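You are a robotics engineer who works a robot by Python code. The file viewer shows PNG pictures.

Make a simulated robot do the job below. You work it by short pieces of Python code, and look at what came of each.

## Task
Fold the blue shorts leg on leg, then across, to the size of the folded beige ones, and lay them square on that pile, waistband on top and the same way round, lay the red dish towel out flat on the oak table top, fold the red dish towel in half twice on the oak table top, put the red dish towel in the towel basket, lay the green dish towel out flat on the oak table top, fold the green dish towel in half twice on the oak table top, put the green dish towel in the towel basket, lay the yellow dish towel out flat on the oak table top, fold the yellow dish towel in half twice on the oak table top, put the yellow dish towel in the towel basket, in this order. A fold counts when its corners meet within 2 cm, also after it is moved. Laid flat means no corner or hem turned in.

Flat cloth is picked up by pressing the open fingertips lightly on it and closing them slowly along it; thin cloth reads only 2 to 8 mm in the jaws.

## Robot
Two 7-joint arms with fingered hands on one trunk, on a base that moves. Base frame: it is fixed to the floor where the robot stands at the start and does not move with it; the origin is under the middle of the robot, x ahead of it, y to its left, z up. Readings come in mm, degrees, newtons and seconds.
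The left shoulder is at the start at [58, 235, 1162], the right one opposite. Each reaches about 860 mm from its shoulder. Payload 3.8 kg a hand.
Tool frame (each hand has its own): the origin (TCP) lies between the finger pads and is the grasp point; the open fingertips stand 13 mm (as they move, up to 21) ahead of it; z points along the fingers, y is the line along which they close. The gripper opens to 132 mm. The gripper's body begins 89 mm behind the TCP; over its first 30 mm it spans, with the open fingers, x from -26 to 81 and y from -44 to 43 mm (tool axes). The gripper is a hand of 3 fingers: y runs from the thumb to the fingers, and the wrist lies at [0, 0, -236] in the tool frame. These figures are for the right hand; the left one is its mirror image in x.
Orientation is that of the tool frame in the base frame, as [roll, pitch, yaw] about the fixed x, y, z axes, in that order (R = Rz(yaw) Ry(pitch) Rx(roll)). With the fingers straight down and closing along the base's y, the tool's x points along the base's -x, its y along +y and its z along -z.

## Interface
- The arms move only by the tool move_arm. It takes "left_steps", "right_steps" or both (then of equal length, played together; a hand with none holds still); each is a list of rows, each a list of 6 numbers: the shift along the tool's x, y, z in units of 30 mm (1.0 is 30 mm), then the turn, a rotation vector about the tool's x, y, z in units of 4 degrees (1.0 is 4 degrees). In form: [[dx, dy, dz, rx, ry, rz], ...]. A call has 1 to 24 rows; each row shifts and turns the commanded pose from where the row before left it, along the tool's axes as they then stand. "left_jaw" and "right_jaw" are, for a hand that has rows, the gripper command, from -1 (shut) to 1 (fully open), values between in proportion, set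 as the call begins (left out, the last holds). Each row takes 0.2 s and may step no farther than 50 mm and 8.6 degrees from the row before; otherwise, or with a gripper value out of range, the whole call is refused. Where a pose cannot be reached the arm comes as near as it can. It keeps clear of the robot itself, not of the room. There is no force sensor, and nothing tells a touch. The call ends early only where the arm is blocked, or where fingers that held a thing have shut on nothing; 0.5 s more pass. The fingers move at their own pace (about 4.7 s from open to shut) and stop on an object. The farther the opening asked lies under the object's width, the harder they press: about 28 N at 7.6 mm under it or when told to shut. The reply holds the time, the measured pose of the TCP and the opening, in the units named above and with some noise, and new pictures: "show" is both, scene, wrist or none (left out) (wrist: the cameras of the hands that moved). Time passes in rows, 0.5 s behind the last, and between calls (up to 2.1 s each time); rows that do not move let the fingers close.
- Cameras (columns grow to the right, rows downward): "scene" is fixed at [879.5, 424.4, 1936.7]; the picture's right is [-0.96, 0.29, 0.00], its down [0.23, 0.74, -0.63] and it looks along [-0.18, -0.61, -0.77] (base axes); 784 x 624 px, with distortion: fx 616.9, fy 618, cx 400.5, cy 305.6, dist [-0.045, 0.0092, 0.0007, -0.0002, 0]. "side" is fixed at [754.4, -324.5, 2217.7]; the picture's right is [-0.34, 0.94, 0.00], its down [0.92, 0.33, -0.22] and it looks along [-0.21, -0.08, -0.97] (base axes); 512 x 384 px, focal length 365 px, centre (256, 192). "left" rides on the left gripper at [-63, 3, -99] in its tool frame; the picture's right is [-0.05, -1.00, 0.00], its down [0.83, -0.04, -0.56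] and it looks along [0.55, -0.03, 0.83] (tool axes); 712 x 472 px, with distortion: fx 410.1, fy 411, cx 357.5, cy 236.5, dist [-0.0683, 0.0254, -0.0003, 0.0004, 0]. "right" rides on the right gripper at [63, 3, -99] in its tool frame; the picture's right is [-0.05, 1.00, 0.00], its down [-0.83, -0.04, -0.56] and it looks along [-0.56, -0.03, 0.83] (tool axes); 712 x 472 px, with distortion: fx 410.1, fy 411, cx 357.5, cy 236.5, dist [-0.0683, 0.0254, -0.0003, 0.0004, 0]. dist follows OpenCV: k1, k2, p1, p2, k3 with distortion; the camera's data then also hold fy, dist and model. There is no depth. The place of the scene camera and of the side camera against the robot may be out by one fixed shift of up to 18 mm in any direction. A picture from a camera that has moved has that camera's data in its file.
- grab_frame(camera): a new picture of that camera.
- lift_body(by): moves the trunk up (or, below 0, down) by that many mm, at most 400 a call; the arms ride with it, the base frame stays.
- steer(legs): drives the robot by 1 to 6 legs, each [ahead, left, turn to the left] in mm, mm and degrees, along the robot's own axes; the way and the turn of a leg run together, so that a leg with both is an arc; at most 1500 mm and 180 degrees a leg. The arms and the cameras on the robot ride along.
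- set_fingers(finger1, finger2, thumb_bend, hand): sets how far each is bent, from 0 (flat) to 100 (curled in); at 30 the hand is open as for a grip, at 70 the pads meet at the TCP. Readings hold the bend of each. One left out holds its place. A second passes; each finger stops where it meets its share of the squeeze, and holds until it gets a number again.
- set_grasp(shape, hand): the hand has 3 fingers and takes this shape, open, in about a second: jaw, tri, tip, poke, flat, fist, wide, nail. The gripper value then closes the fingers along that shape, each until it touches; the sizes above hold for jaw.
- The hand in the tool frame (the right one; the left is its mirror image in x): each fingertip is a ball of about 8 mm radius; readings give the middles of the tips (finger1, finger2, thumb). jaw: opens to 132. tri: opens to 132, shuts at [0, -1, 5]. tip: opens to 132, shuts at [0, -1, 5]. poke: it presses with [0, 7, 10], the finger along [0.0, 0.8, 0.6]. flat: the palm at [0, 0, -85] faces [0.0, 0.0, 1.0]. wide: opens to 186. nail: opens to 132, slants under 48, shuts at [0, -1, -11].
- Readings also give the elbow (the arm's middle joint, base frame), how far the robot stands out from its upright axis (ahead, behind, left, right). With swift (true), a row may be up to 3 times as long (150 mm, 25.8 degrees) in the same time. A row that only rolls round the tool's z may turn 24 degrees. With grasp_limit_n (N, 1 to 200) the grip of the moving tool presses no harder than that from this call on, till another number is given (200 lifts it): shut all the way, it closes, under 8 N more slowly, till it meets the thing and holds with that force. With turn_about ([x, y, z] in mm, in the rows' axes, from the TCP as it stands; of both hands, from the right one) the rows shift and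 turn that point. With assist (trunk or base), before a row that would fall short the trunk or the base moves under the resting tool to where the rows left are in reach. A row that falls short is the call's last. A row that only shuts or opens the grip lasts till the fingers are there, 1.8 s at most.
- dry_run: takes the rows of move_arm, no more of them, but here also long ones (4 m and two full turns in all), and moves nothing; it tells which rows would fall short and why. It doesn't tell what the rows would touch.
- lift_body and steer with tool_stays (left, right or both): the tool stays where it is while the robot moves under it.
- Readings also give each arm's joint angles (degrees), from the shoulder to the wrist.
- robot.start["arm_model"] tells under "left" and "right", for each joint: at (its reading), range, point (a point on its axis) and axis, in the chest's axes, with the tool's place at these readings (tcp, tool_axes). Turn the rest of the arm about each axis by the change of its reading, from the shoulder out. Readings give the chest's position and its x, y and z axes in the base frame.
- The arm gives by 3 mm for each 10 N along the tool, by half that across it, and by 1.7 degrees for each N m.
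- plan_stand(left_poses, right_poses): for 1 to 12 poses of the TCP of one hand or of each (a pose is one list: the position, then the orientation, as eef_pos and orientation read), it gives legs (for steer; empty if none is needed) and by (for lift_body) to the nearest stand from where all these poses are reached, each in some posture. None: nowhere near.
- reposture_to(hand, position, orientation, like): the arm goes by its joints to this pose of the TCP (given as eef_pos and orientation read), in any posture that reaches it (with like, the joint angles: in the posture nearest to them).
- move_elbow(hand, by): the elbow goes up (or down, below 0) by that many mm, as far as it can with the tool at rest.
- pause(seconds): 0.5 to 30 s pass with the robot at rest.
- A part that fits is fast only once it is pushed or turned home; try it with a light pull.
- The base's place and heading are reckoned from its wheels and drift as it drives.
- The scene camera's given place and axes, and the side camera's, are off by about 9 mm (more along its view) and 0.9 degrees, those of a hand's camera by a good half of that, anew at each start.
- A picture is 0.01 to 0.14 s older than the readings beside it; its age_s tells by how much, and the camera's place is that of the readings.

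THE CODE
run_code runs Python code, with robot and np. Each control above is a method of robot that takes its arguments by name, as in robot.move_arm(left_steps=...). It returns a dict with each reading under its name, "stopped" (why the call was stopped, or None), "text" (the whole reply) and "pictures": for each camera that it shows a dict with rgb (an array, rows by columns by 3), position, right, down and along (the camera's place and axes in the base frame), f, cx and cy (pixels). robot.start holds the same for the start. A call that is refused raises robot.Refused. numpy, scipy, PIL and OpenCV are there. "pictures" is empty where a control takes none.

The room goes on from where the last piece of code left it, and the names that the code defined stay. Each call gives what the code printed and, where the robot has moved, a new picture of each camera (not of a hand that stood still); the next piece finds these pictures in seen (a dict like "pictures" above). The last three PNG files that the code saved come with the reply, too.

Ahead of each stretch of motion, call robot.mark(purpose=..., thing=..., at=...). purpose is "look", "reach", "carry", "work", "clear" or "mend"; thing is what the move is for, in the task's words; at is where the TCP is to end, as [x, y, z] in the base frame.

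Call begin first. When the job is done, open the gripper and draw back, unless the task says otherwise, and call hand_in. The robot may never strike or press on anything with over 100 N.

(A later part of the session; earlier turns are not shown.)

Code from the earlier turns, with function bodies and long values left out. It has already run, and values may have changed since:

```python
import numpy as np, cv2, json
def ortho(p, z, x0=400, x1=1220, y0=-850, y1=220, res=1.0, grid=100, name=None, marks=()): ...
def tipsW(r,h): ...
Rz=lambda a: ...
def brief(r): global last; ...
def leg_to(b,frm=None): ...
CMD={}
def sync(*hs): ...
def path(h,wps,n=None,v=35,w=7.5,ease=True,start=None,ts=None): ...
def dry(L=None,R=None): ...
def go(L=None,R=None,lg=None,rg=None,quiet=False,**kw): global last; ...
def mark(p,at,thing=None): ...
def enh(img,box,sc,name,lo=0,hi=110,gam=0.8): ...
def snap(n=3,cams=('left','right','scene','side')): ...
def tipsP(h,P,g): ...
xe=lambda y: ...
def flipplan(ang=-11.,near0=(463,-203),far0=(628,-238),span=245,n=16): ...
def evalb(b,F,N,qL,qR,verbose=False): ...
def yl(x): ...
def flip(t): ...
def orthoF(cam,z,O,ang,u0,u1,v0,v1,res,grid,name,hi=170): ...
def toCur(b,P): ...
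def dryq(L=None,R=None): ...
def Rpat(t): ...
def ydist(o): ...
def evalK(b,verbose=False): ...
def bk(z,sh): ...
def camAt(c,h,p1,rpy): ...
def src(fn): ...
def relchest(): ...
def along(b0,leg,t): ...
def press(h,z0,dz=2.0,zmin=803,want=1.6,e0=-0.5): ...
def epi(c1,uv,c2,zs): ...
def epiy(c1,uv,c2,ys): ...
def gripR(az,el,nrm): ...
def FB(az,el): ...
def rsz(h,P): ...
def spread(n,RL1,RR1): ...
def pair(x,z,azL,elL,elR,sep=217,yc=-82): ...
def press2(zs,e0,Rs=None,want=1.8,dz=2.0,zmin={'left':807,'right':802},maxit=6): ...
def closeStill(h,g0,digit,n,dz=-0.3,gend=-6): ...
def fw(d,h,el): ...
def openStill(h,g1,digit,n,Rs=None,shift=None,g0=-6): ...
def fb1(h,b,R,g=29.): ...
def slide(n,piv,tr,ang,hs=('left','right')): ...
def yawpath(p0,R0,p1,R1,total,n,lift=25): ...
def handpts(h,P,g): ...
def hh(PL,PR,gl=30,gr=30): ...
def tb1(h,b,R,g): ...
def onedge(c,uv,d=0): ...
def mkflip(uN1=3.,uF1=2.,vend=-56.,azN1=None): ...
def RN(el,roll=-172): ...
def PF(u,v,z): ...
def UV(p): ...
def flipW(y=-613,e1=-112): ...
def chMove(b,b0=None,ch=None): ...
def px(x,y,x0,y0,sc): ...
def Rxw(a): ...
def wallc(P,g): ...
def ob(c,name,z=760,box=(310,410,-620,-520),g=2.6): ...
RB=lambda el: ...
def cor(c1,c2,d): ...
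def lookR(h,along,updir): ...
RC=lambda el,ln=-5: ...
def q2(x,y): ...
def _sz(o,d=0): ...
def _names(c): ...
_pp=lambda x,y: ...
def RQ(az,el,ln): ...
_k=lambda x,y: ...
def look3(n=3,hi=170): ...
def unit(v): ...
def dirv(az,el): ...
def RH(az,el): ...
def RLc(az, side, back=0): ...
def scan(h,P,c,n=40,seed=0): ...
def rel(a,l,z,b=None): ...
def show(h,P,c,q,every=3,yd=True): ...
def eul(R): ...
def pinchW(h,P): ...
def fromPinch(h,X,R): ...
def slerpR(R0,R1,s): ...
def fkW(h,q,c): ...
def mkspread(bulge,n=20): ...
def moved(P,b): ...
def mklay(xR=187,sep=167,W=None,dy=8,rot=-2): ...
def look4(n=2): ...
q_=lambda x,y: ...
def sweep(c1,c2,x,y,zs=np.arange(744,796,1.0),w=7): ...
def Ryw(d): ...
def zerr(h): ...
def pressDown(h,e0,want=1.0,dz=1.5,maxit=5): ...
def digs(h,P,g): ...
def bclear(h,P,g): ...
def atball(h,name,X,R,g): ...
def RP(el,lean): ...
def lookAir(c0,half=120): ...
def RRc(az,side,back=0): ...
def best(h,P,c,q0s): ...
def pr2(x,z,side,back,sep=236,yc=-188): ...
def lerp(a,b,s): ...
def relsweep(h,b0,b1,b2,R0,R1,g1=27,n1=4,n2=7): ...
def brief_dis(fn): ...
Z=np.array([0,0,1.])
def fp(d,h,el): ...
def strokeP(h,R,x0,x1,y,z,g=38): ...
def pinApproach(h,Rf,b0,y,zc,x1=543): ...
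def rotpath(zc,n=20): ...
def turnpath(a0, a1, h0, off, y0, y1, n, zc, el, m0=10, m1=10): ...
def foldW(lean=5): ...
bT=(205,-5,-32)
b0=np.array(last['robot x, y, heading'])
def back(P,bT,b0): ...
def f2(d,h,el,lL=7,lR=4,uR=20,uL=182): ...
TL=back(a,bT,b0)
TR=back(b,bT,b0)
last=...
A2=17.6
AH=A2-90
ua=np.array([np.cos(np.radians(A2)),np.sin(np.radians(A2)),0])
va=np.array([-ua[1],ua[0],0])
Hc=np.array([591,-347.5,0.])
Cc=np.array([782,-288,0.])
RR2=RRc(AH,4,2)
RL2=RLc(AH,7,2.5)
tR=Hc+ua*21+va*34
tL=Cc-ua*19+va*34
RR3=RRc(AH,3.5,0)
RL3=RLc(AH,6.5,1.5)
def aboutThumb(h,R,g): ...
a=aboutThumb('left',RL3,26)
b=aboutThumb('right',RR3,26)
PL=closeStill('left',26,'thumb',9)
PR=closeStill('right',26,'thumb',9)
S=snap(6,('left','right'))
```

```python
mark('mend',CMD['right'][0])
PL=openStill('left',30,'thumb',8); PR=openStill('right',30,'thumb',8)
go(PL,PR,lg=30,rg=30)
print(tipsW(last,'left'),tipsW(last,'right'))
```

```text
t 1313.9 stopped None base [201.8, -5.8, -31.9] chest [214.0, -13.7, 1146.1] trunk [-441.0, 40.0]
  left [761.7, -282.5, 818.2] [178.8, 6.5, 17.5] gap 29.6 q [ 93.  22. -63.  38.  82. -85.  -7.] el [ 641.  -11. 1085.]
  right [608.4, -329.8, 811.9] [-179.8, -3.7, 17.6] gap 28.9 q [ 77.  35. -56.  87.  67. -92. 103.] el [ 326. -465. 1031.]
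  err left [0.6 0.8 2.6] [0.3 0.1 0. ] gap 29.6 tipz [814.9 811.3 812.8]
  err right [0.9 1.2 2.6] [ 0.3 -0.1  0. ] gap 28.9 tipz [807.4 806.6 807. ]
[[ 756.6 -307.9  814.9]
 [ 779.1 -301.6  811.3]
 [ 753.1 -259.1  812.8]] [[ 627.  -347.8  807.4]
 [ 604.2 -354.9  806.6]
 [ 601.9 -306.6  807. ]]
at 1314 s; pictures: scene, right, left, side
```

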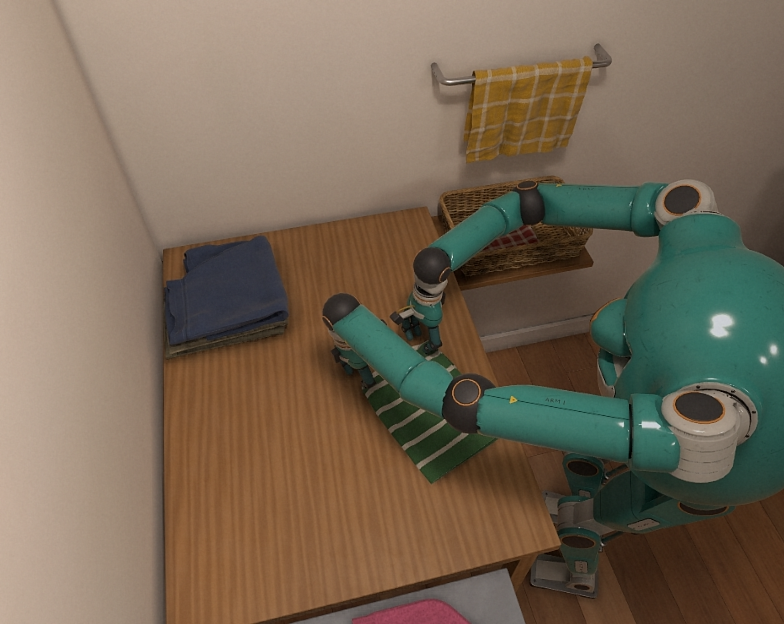

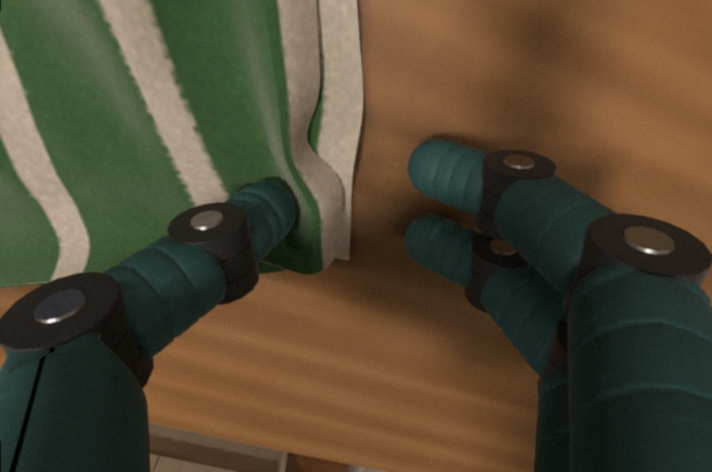

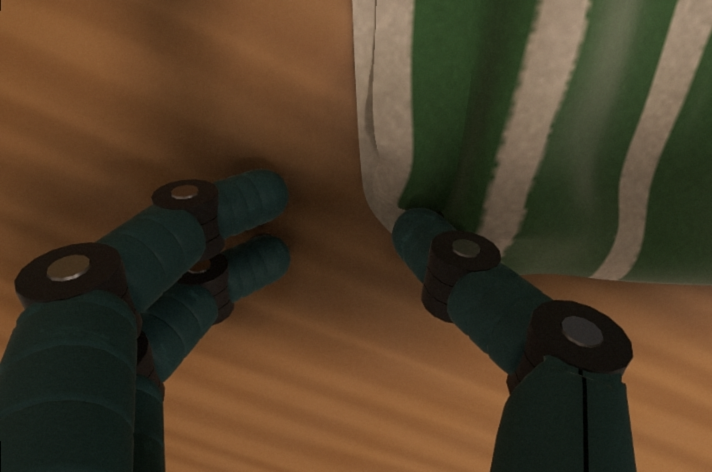

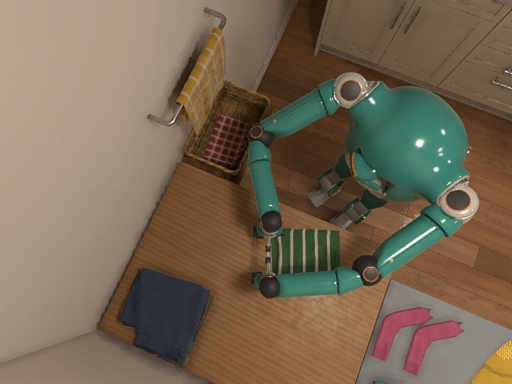

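```python
PL=path('left',[(CMD['left'][0]+Z*45+ua*6,CMD['left'][1])],n=4); PR=path('right',[(CMD['right'][0]+Z*45-ua*6,CMD['right'][1])],n=4)
go(PL,PR)
S=snap(5)
ortho(S['left'],805,x0=660,x1=820,y0=-340,y1=-180,res=0.18,grid=20,name='a.png')
ortho(S['right'],801,x0=540,x1=700,y0=-390,y1=-230,res=0.18,grid=20,name='b.png')
ortho(S['side'],805,x0=450,x1=850,y0=-400,y1=50,res=0.45,grid=50,name='c.png')
```

```text
t 1316.0 stopped None base [201.8, -5.9, -31.9] chest [214.7, -14.3, 1146.0] trunk [-441.0, 40.0]
  left [767.6, -281.5, 860.4] [178.5, 6.6, 17.4] gap 31.6 q [ 95.  24. -62.  42.  83. -89.  -6.] el [ 650.   -4. 1105.]
  right [602.2, -332.1, 853.4] [180.0, -3.5, 17.6] gap 30.4 q [ 80.  37. -55.  91.  71. -96. 105.] el [ 326. -475. 1052.]
  err left [ 0.8 -0.  -0.2] [-0.   0.1 -0. ] gap 31.6 tipz [857.2 853.6 855.5]
  err right [ 0.4  0.8 -0.9] [-0. -0.  0.] gap 30.4 tipz [848.9 848.2 849.3]
at 1316 s; pictures: scene, right, left, side, a.png, b.png, c.png
```

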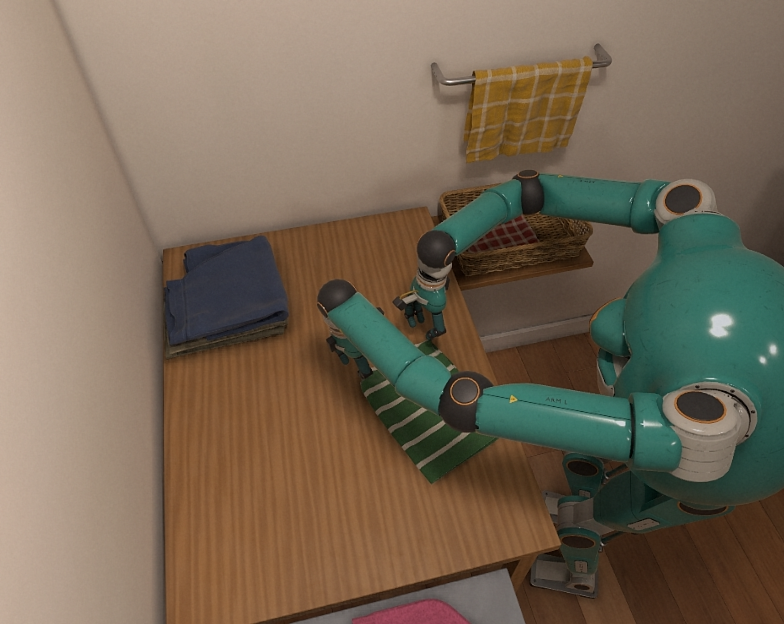

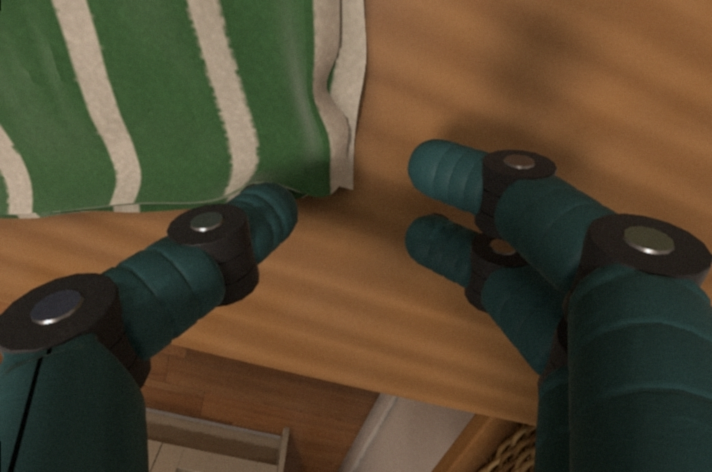

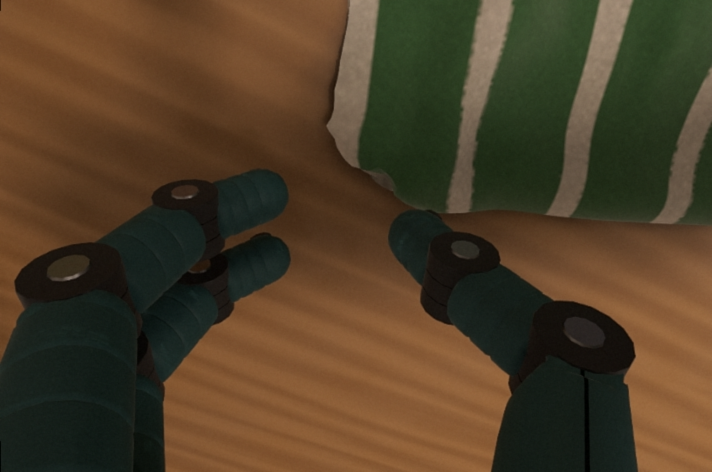

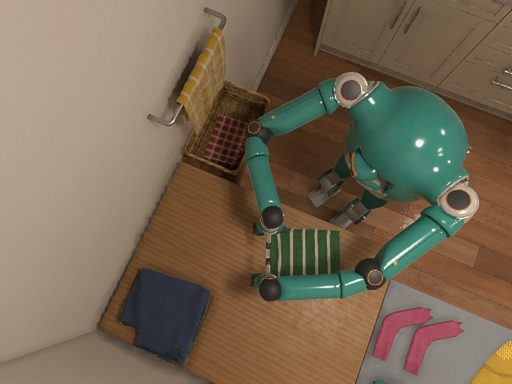

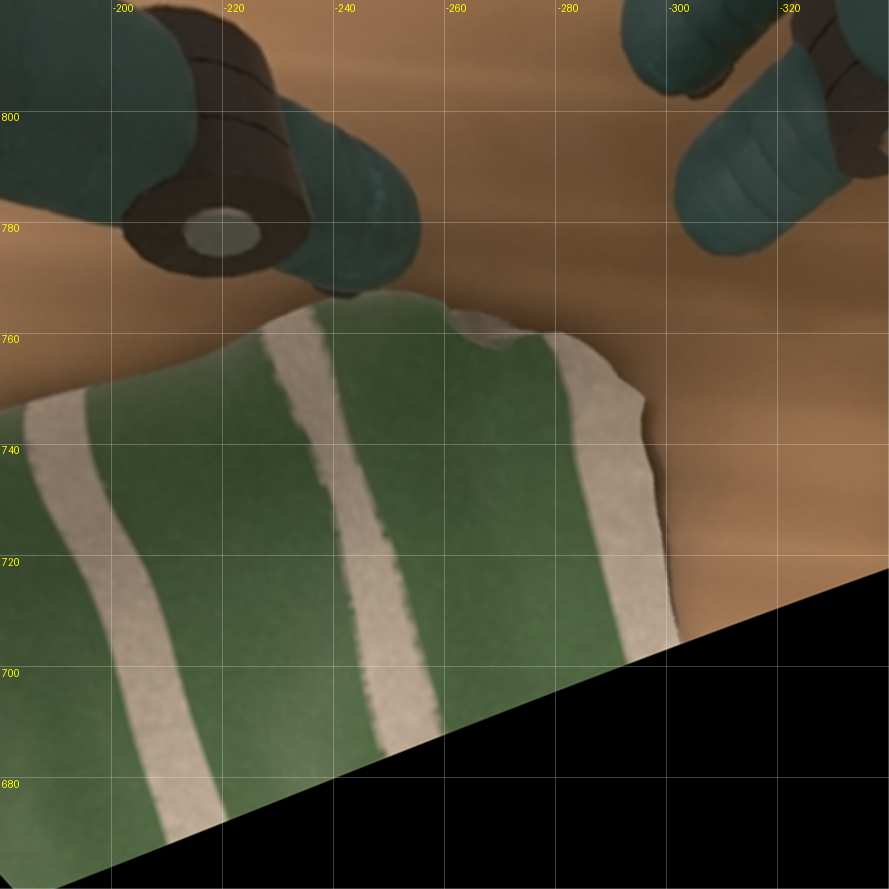

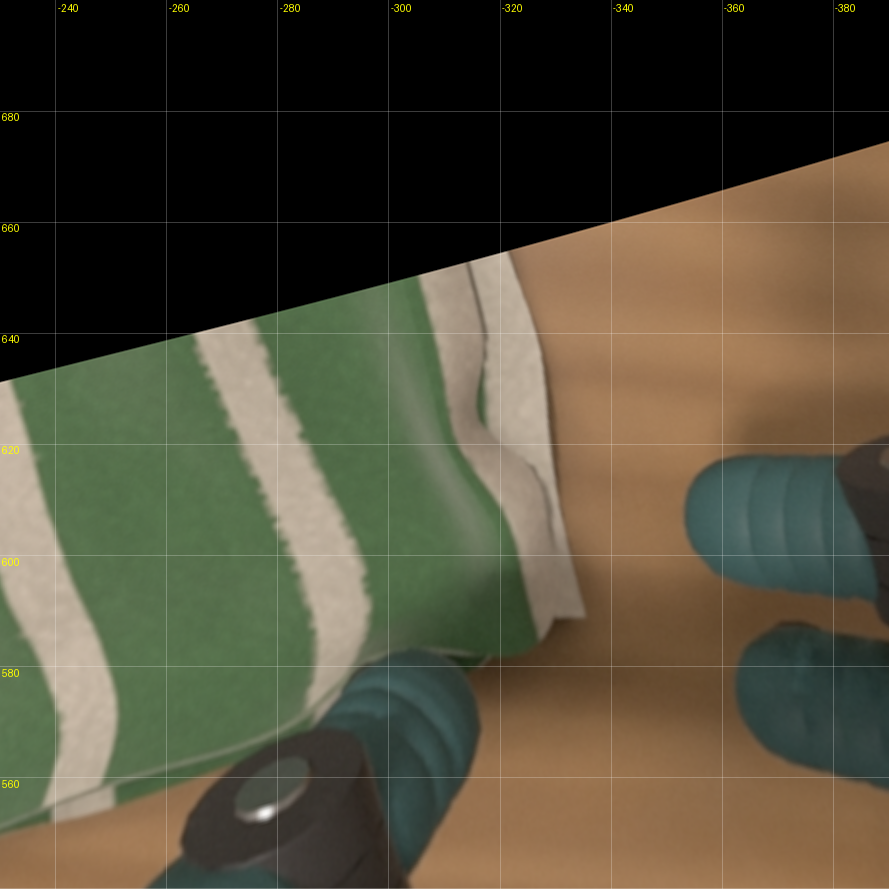

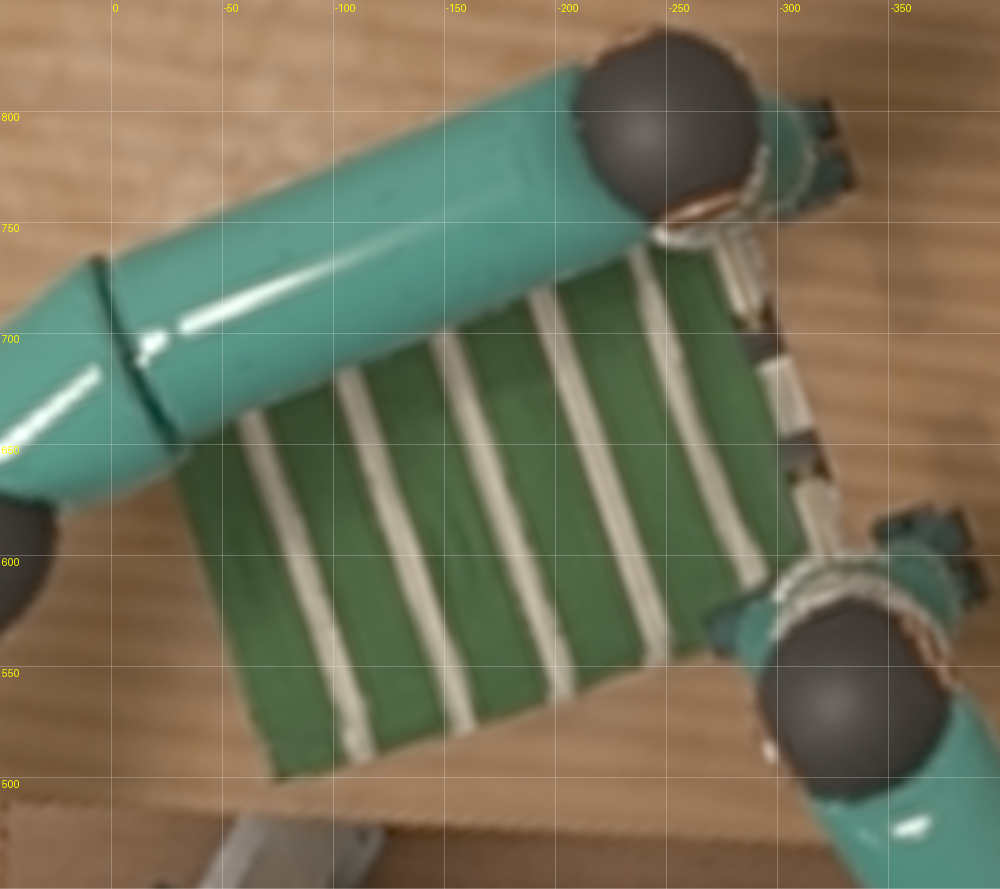

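```python
def uv(a): 
    u=np.array([np.cos(np.radians(a)),np.sin(np.radians(a)),0]); return u,np.array([-u[1],u[0],0])
def swing(H,a,zL,zR,g=20,uR=33,uL=160,dv=48,side=13,bk=15):
    u,v=uv(a); H=np.array([H[0],H[1],0.])
    return tb1('left',H+u*uL-v*dv+Z*zL,RLc(a-90,side,bk),g),tb1('right',H+u*uR-v*dv+Z*zR,RRc(a-90,side,bk),g)
def swingpath(H0,H1,a0,a1,n,zL,zR,s0=0,s1=1):
    PL=[];PR=[]
    for i in range(n):
        s=(i+1)/n; s=s0+(s1-s0)*(s*s*(3-2*s)*0.4+0.6*s)
        a,b=swing(lerp(H0,H1,s**2),a0+(a1-a0)*s,zL,zR); PL.append(a);PR.append(b)
    return PL,PR
H0=(501,-78); H1=(451,-70)
PLs,PRs=swingpath(H0,H1,18.7,87,16,812,806)
a0,b0=swing(H0,18.7,840,834)
print(hh(PLs,PRs,20,20)); print(tipsP('left',PLs[0],20),tipsP('right',PRs[0],20))
def og(y,x_off,z,el,side=0):
    return (np.array([xe(y)+x_off,y,z]),)
gL=(np.array([xe(103)-18,103,810.]),RLc(-3,6,70)); gR=(np.array([xe(-52)-18,-52,805.]),RRc(-3,6,70))
print(hh([gL],[gR],35,35))
qL=np.array(last['left_joint angles'],float); qR=np.array(last['right_joint angles'],float)
for b in [(55,25,-3),(70,20,-10),(30,20,-3)]:
    c=chMove(b); print(b)
    PLx=path('left',[a0],n=6)+PLs+path('left',[gL],n=10,start=PLs[-1]); PRx=path('right',[b0],n=6)+PRs+path('right',[gR],n=10,start=PRs[-1])
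    show('left',[a0]*4+PLx[5:],c,qL,every=5); show('right',[b0]*4+PRx[5:],c,qR,every=5)
```

```text
[6, 6, 6, 6, 6, 6, 6, 6, 6, 6, 6, 6, 6, 6, 6, 6]
[[669.  -99.9 823.7]
 [691.3 -92.6 818.5]
 [667.2 -63.3 812.1]] [[ 572.7 -138.   817.7]
 [ 551.5 -147.9  812.5]
 [ 549.  -110.1  806.1]]
[5]
(55, 25, -3)
l 4 14.0 [102.   3. -64.  11.  97. -78. -45.] el [ 417.  120. 1113.] tcp [674. -87. 849.] 639 (702, 847, 741)
l 9 20.0 [100.   3. -65.   2.  99. -78. -37.] el [ 416.  122. 1101.] tcp [664. -30. 821.] 691 (749, 849, 786)
l 14 88.0 [ 99.   6. -65.   2.  96. -86. -17.] el [ 422.  138. 1098.] tcp [611.  40. 821.] 736 (777, 864, 816)
l 19 155.6 [ 99.   4. -63.   2.  89. -94.   5.] el [ 418.  131. 1094.] tcp [536.  83. 821.] 752 (766, 857, 802)
l 24 232.1 [101.  -9. -68.   2.  71. -89.  27.] el [ 381.   69. 1088.] tcp [504.  93. 817.] 626 (641, 794, 676)
l 29 219.6 [ 44. -22. -96.   2. -56. -95. 152.] el [193.  90. 879.] tcp [475. 102. 811.] 696 (793, 805, 691)
l 30 213.5 [ 43. -22. -96.   2. -58. -97. 154.] el [189.  91. 877.] tcp [472. 103. 810.] 699 (795, 806, 693)
r 4 0.0 [  76.   44.  -59.  109.   52. -100.  140.] el [ 368. -365. 1043.] tcp [ 552. -129.  843.] 277 (320, 359, 647)
r 9 0.0 [ 74.  44. -62. 107.  50. -89. 122.] el [ 364. -368. 1036.] tcp [ 562. -109.  815.] 274 (320, 356, 642)
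r 14 0.1 [ 75.  46. -65. 109.  54. -81. 100.] el [ 364. -373. 1044.] tcp [552. -75. 815.] 269 (312, 350, 640)
r 19 0.0 [ 76.  47. -67. 113.  58. -75.  83.] el [ 364. -376. 1049.] tcp [523. -45. 815.] 266 (308, 348, 643)
r 24 0.0 [ 71.  46. -75. 128.  24. -83.  97.] el [ 349. -379. 1018.] tcp [496. -46. 811.] 263 (318, 344, 649)
r 29 0.1 [  62.   37.  -95.  128.  -26. -100.  104.] el [ 320. -352.  952.] tcp [467. -51. 806.] 291 (374, 370, 658)
r 30 0.1 [  61.   36.  -97.  126.  -31. -101.  104.] el [ 317. -348.  946.] tcp [464. -52. 805.] 295 (380, 373, 658)
(70, 20, -10)
l 4 0.1 [ 92.  22. -57.  42.  88. -82. -28.] el [ 480.  182. 1084.] tcp [674. -87. 849.] 639 (701, 912, 734)
l 9 0.0 [ 81.  36. -57.  68.  83. -75.  -1.] el [ 475.  278. 1052.] tcp [664. -30. 821.] 691 (754, 1007, 796)
l 14 0.2 [ 71.  52. -55.  99.  72. -72.  39.] el [ 443.  379. 1046.] tcp [611.  40. 821.] 736 (796, 1107, 855)
l 19 0.1 [ 62.  60. -54. 123.  59. -76.  75.] el [ 409.  432. 1041.] tcp [536.  83. 821.] 759 (813, 1158, 878)
l 24 0.0 [ 53.  59. -62. 140.  20. -85.  92.] el [ 380.  442. 1002.] tcp [504.  93. 817.] 764 (816, 1167, 873)
l 29 0.0 [ 41.  50. -82. 137. -39. -95.  96.] el [327. 430. 931.] tcp [475. 102. 811.] 769 (836, 1152, 864)
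l 30 0.1 [ 40.  49. -83. 136. -44. -96.  96.] el [322. 428. 926.] tcp [472. 103. 810.] 770 (839, 1150, 863)
r 4 0.0 [  79.   36.  -62.  105.   51. -100.  138.] el [ 360. -361. 1041.] tcp [ 552. -129.  843.] 281 (324, 363, 647)
r 9 0.0 [ 78.  36. -65. 103.  50. -89. 120.] el [ 355. -364. 1033.] tcp [ 562. -109.  815.] 278 (324, 359, 642)
r 14 0.1 [ 79.  38. -68. 105.  54. -80.  98.] el [ 355. -370. 1042.] tcp [552. -75. 815.] 272 (315, 354, 640)
r 19 0.0 [ 80.  39. -70. 109.  58. -75.  81.] el [ 355. -373. 1046.] tcp [523. -45. 815.] 269 (311, 350, 643)
r 24 0.2 [ 75.  38. -79. 125.  25. -82.  95.] el [ 339. -379. 1018.] tcp [496. -46. 811.] 263 (318, 344, 649)
r 29 0.1 [ 66.  31. -98. 125. -25. -98. 104.] el [ 312. -353.  955.] tcp [467. -51. 806.] 289 (371, 368, 658)
r 30 0.1 [  66.   30. -100.  124.  -29. -100.  104.] el [ 309. -350.  949.] tcp [464. -52. 805.] 293 (376, 371, 658)
(30, 20, -3)
l 4 27.4 [103.   5. -70.  11. 103. -75. -46.] el [ 395.  122. 1113.] tcp [674. -87. 849.] 639 (703, 847, 747)
l 9 5.8 [100.   4. -75.   2. 109. -76. -38.] el [ 393.  124. 1098.] tcp [664. -30. 821.] 691 (752, 849, 793)
l 14 73.5 [ 99.   7. -75.   2. 107. -83. -18.] el [ 399.  140. 1095.] tcp [611.  40. 821.] 736 (781, 866, 826)
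l 19 141.2 [ 98.   6. -75.   2. 102. -92.   3.] el [ 397.  136. 1089.] tcp [536.  83. 821.] 756 (774, 861, 816)
l 24 218.9 [100.  -4. -79.   2.  89. -86.  19.] el [ 371.   88. 1083.] tcp [504.  93. 817.] 666 (681, 812, 719)
l 29 218.1 [  47.  -22. -104.    2.  -46.  -92.  152.] el [175.  85. 881.] tcp [475. 102. 811.] 687 (787, 799, 684)
l 30 210.7 [  46.  -21. -107.    2.  -47.  -93.  155.] el [173.  94. 874.] tcp [472. 103. 810.] 705 (798, 808, 701)
r 4 0.0 [ 77.  42. -59. 102.  52. -98. 136.] el [ 351. -357. 1046.] tcp [ 552. -129.  843.] 285 (325, 366, 647)
r 9 0.0 [ 76.  42. -62. 101.  51. -88. 119.] el [ 347. -360. 1039.] tcp [ 562. -109.  815.] 282 (325, 363, 642)
r 14 0.1 [ 77.  44. -64. 103.  55. -79.  97.] el [ 347. -366. 1046.] tcp [552. -75. 815.] 276 (317, 357, 640)
r 19 0.0 [ 77.  45. -66. 107.  59. -74.  79.] el [ 346. -369. 1050.] tcp [523. -45. 815.] 273 (312, 353, 643)
r 24 0.2 [ 72.  45. -74. 123.  26. -80.  94.] el [ 329. -378. 1022.] tcp [496. -46. 811.] 264 (317, 344, 649)
r 29 0.1 [ 63.  37. -92. 125. -24. -96. 103.] el [ 301. -355.  957.] tcp [467. -51. 806.] 287 (368, 366, 658)
r 30 0.1 [ 62.  36. -94. 123. -28. -98. 104.] el [ 297. -352.  951.] tcp [464. -52. 805.] 291 (373, 369, 658)
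at 1316 s; pictures: none, as the robot has not moved
```

```python
mark('reach',b0[0])
r=robot.steer(legs=[leg_to((74,20,-10))]); last=r; sync(); brief(r)
S=snap(5)
ortho(S['left'],805,x0=560,x1=760,y0=-160,y1=40,res=0.22,grid=20,name='a.png')
ortho(S['right'],801,x0=460,x1=660,y0=-220,y1=-20,res=0.22,grid=20,name='b.png')
ortho(S['side'],805,x0=450,x1=850,y0=-400,y1=50,res=0.45,grid=50,name='c.png')
```

```text
t 1317.9 stopped None base [67.8, 20.9, -10.3] chest [82.8, 18.2, 1145.9] trunk [-441.0, 40.0]
  left [694.7, -29.1, 860.5] [178.5, 6.6, 38.7] gap 31.6 q [ 95.  24. -62.  42.  83. -89.  -5.] el [ 485.  186. 1105.]
  right [559.7, -136.7, 853.7] [-180.0, -3.6, 39.0] gap 30.4 q [ 80.  38. -55.  91.  71. -96. 105.] el [ 354. -370. 1052.]
at 1318 s; pictures: scene, right, left, side, a.png, b.png, c.png
```

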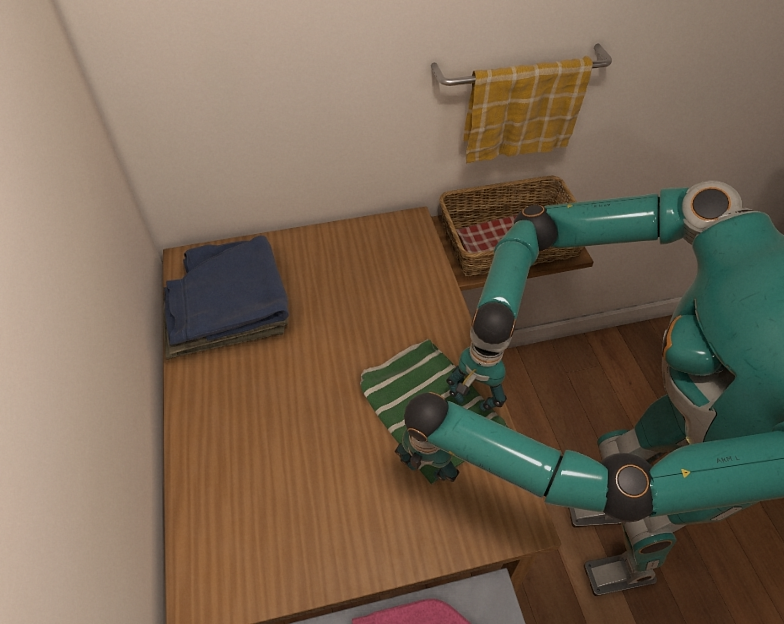

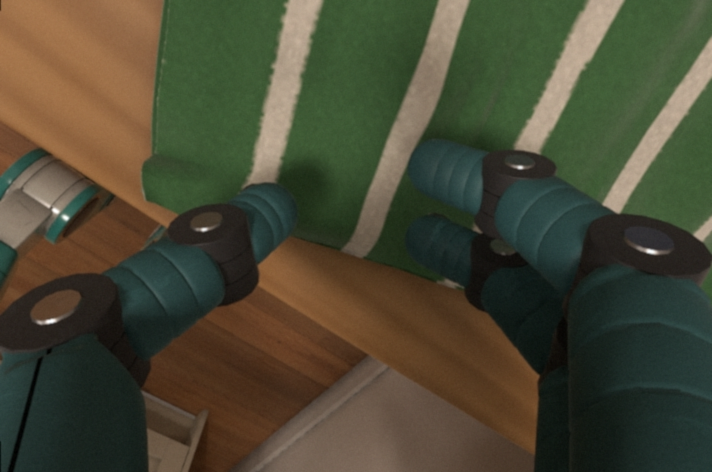

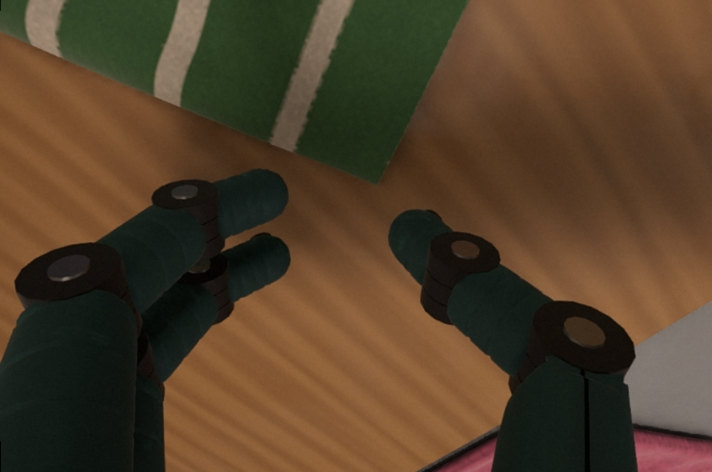

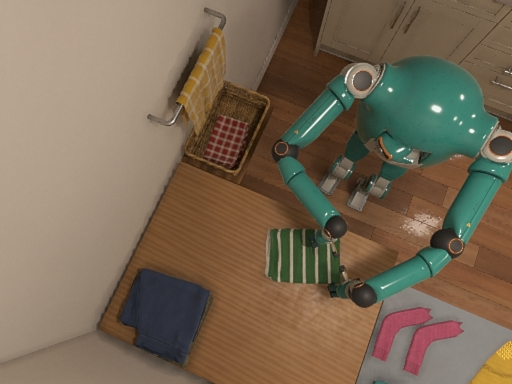

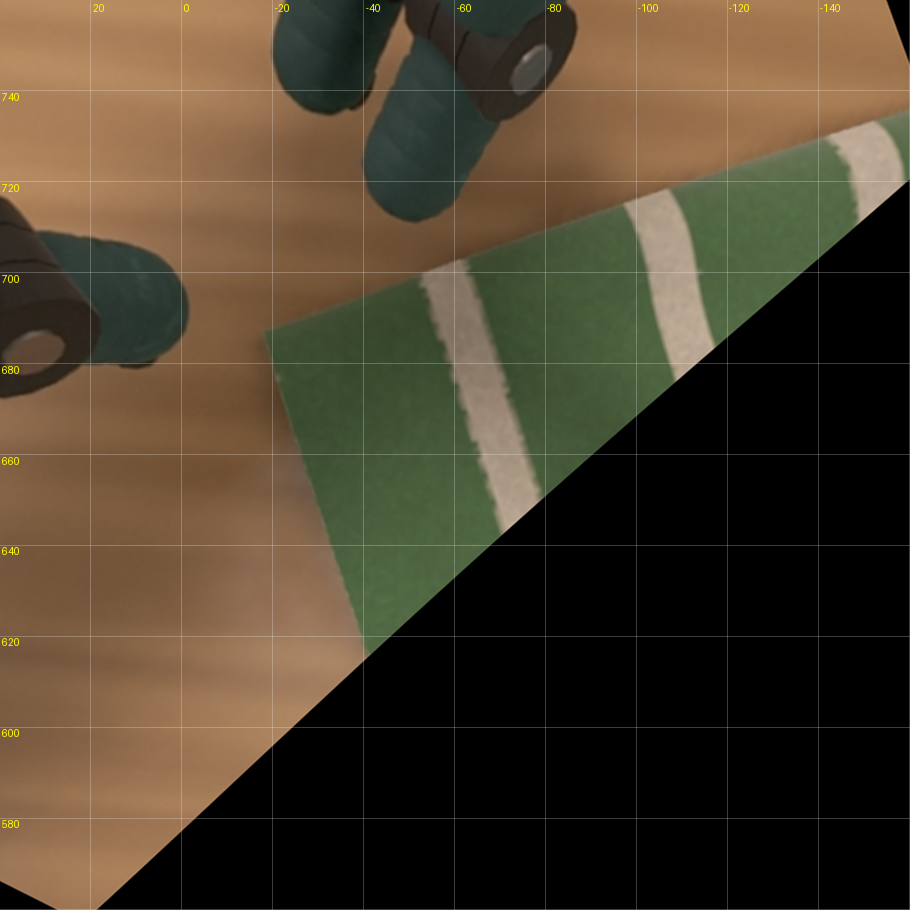

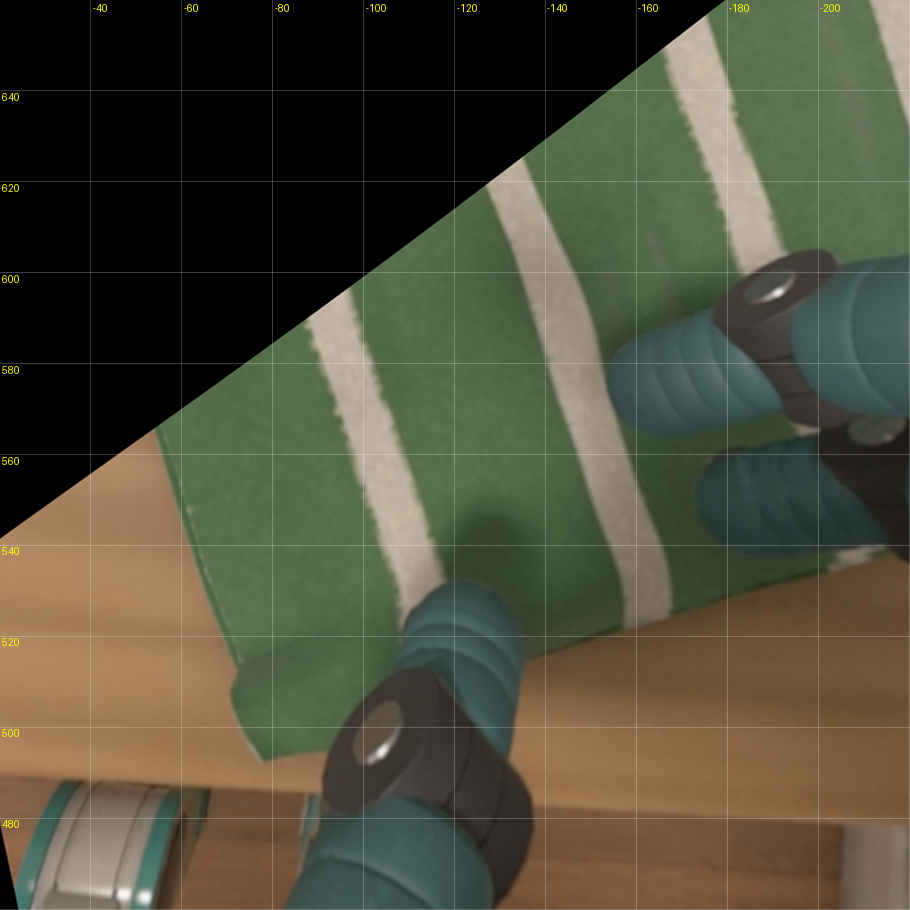

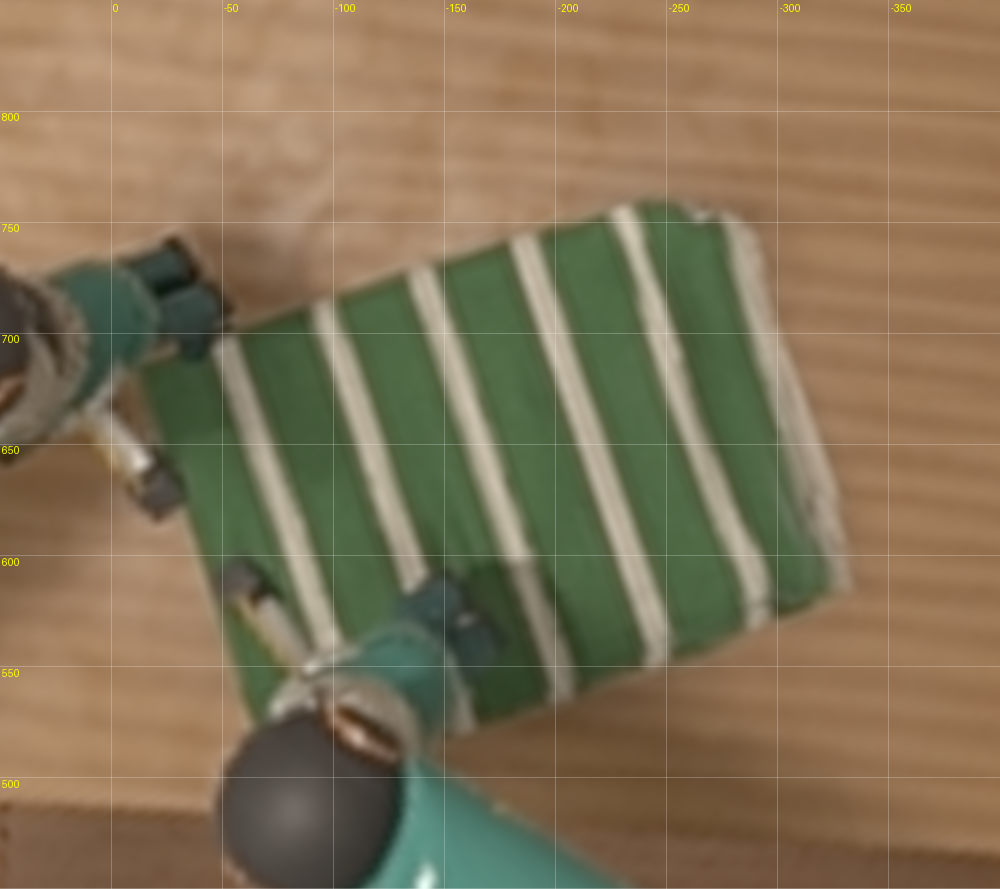

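```python
def swing(H,a,zL,zR,g=30,uR=32,uL=160,dv=50,side=14.5,bk=13):
    u,v=uv(a); H=np.array([H[0],H[1],0.])
    return tb1('left',H+u*uL-v*dv+Z*zL,RLc(a-90,side,bk),g),tb1('right',H+u*uR-v*dv+Z*zR,RRc(a-90,side,bk),g)
H0=(503,-76); H1=(452,-90)
a1,b1=swing(H0,17.6,836,830,uR=28,uL=166); a0,b0=swing(H0,17.6,818,811.5)
PL=path('left',[a1,a0],n=8); PR=path('right',[b1,b0],n=8)
print(hh(PL,PR,30,30),rsz('left',PL))
if dry(PL,PR):
    go(PL,PR)
    e0={h:zerr(h) for h in('left','right')}; print(e0)
    zs={'left':CMD['left'][0][2]-6,'right':CMD['right'][0][2]-6}
    press2(zs,e0,Rs={'left':a0[1],'right':b0[1]},want=1.8,dz=1.8)
    print(tipsW(last,'left'),tipsW(last,'right'))
```

```text
[19, 18, 19, 20, 21, 22, 20, 13] ([9, 16, 13, 11, 9, 8, 11, 12], [2.2, 4.3, 4.3, 4.3, 4.3, 4.3, 2.4, 0.0])
every row is in reach
t 1320.4 stopped None base [67.5, 21.0, -10.2] chest [83.1, 18.2, 1145.9] trunk [-441.0, 40.0]
  left [678.1, -95.5, 827.3] [166.7, 14.0, 14.2] gap 31.6 q [ 96.  11. -55.  18.  87. -83. -41.] el [ 462.  118. 1094.]
  right [554.9, -135.1, 821.5] [166.5, -14.1, 21.1] gap 30.4 q [ 75.  36. -60. 103.  48. -96. 136.] el [ 343. -367. 1022.]
  err left [-0.2  0.1 -0.3] [ 0.1 -0.1 -0.1] gap 31.6 tipz [830.3 823.9 818. ]
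  err right [ 0.8 -0.1  0.4] [-0.1 -0.   0.1] gap 30.4 tipz [824.7 819.5 812. ]
{'left': np.float64(-0.28069632996573546), 'right': np.float64(0.41930367003431)}
  err left [ 0.7 -0.2  0.5] [ 0.1 -0.2 -0.1] gap 31.6 tipz [825.2 818.8 812.8]
  err right [ 1.  -0.7  0.5] [-0.1 -0.   0.1] gap 30.4 tipz [818.8 813.6 806.1]
left 821.6 preload 0.8 tipz [825.2 818.8 812.8]
right 815.1 preload 0.1 tipz [818.8 813.6 806.1]
  err left [0.  0.5 1. ] [ 0.2 -0.2 -0.1] gap 29.2 tipz [824.3 818.  812.7]
  err right [0.8 0.1 2. ] [ 0.  -0.1  0.2] gap 29.2 tipz [818.5 813.2 806. ]
left 820.3 preload 1.25 tipz [824.3 818.  812.7]
right 813.3 preload 1.6 tipz [818.5 813.2 806. ]
  err left [-0.4  0.9  1.2] [ 0.2 -0.1 -0. ] gap 30.4 tipz [823.8 817.4 812.2]
  err right [ 0.8 -0.2  2.1] [ 0.1 -0.   0.2] gap 29.2 tipz [818.5 813.3 806.2]
left 819.6 preload 1.44 tipz [823.8 817.4 812.2]
right 813.3 preload 1.7 tipz [818.5 813.3 806.2]
  err left [-0.3  0.6  2.1] [ 0.1 -0.1  0. ] gap 30.0 tipz [824.3 817.9 812.7]
  err right [ 0.9 -0.6  2.3] [ 0.  -0.1  0.2] gap 30.0 tipz [818.8 813.5 806. ]
left 819.2 preload 2.39 tipz [824.3 817.9 812.7]
right 813.3 preload 1.9 tipz [818.8 813.5 806. ]
[[ 672.5 -120.3  824.3]
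 [ 694.7 -115.6  817.9]
 [ 670.8  -74.2  812.7]] [[ 574.2 -153.2  818.8]
 [ 552.4 -161.4  813.5]
 [ 549.  -114.4  806. ]]
at 1323 s; pictures: scene, right, left, side
```

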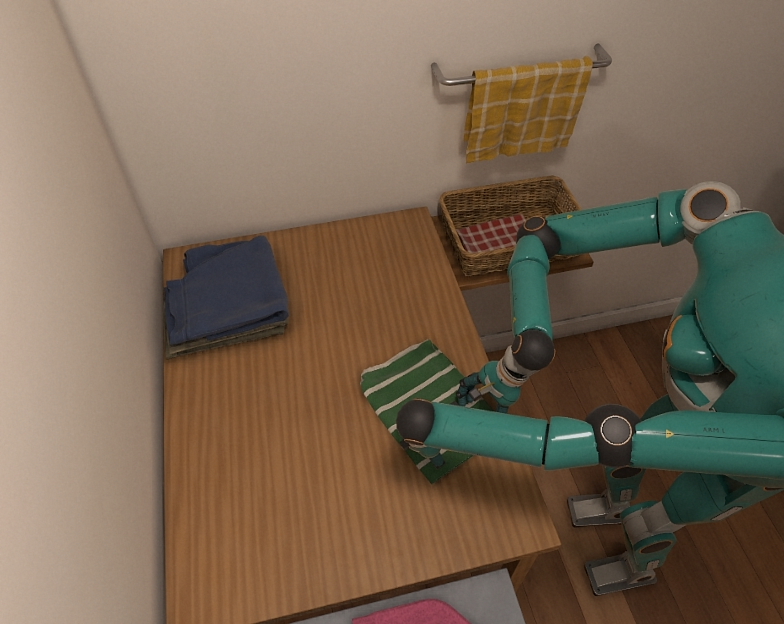

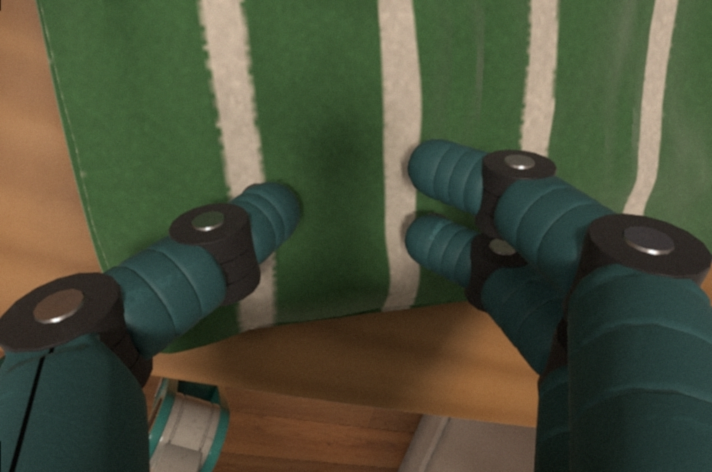

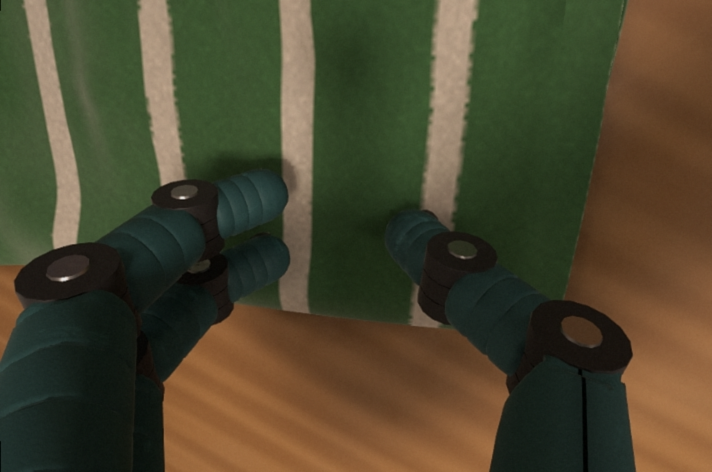

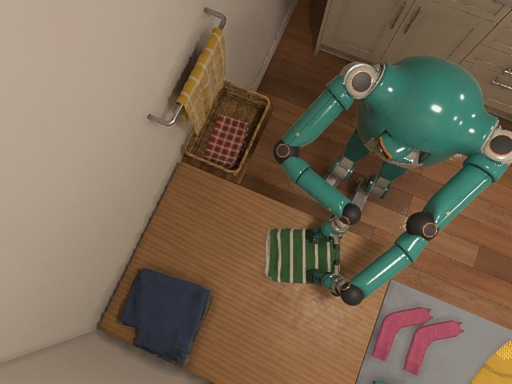

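```python
PLs,PRs=swingpath(H0,H1,17.6,87,8,809.8,803.8,0,0.36)
print(PLs[0][0],CMD['left'][0],PRs[0][0],CMD['right'][0],rsz('left',PLs))
mark('work',PRs[-1][0])
if dry(PLs,PRs):
    go(PLs,PRs)
    S=snap(3)
    ortho(S['side'],805,x0=420,x1=860,y0=-330,y1=170,res=0.5,grid=50,name='c.png')
```

```text
[678.9 -88.6 819.4] [678.3 -95.6 819.2] [ 556.4 -132.9  813.4] [ 554.1 -135.   813.3] ([7, 9, 11, 11, 11, 11, 9, 7], [2.3, 3.0, 3.5, 3.7, 3.7, 3.5, 3.0, 2.3])
every row is in reach
t 1325.2 stopped None base [67.5, 20.9, -10.2] chest [82.4, 18.0, 1145.6] trunk [-441.0, 40.0]
  left [663.9, -22.7, 822.7] [166.4, 14.2, 39.1] gap 30.4 q [ 81.  37. -57.  67.  84. -76.   3.] el [ 476.  281. 1055.]
  right [568.4, -110.6, 816.5] [166.8, -14.0, 45.7] gap 29.2 q [ 77.  37. -63. 102.  52. -85. 112.] el [ 345. -373. 1032.]
  err left [ 0.3 -1.1  3.3] [-0.2 -0.1 -0.1] gap 30.4 tipz [825.9 819.4 813.7]
  err right [ 0.8 -0.9  3.1] [ 0.1  0.2 -0.2] gap 29.2 tipz [819.5 814.4 806.9]
at 1325 s; pictures: scene, right, left, side, c.png
```

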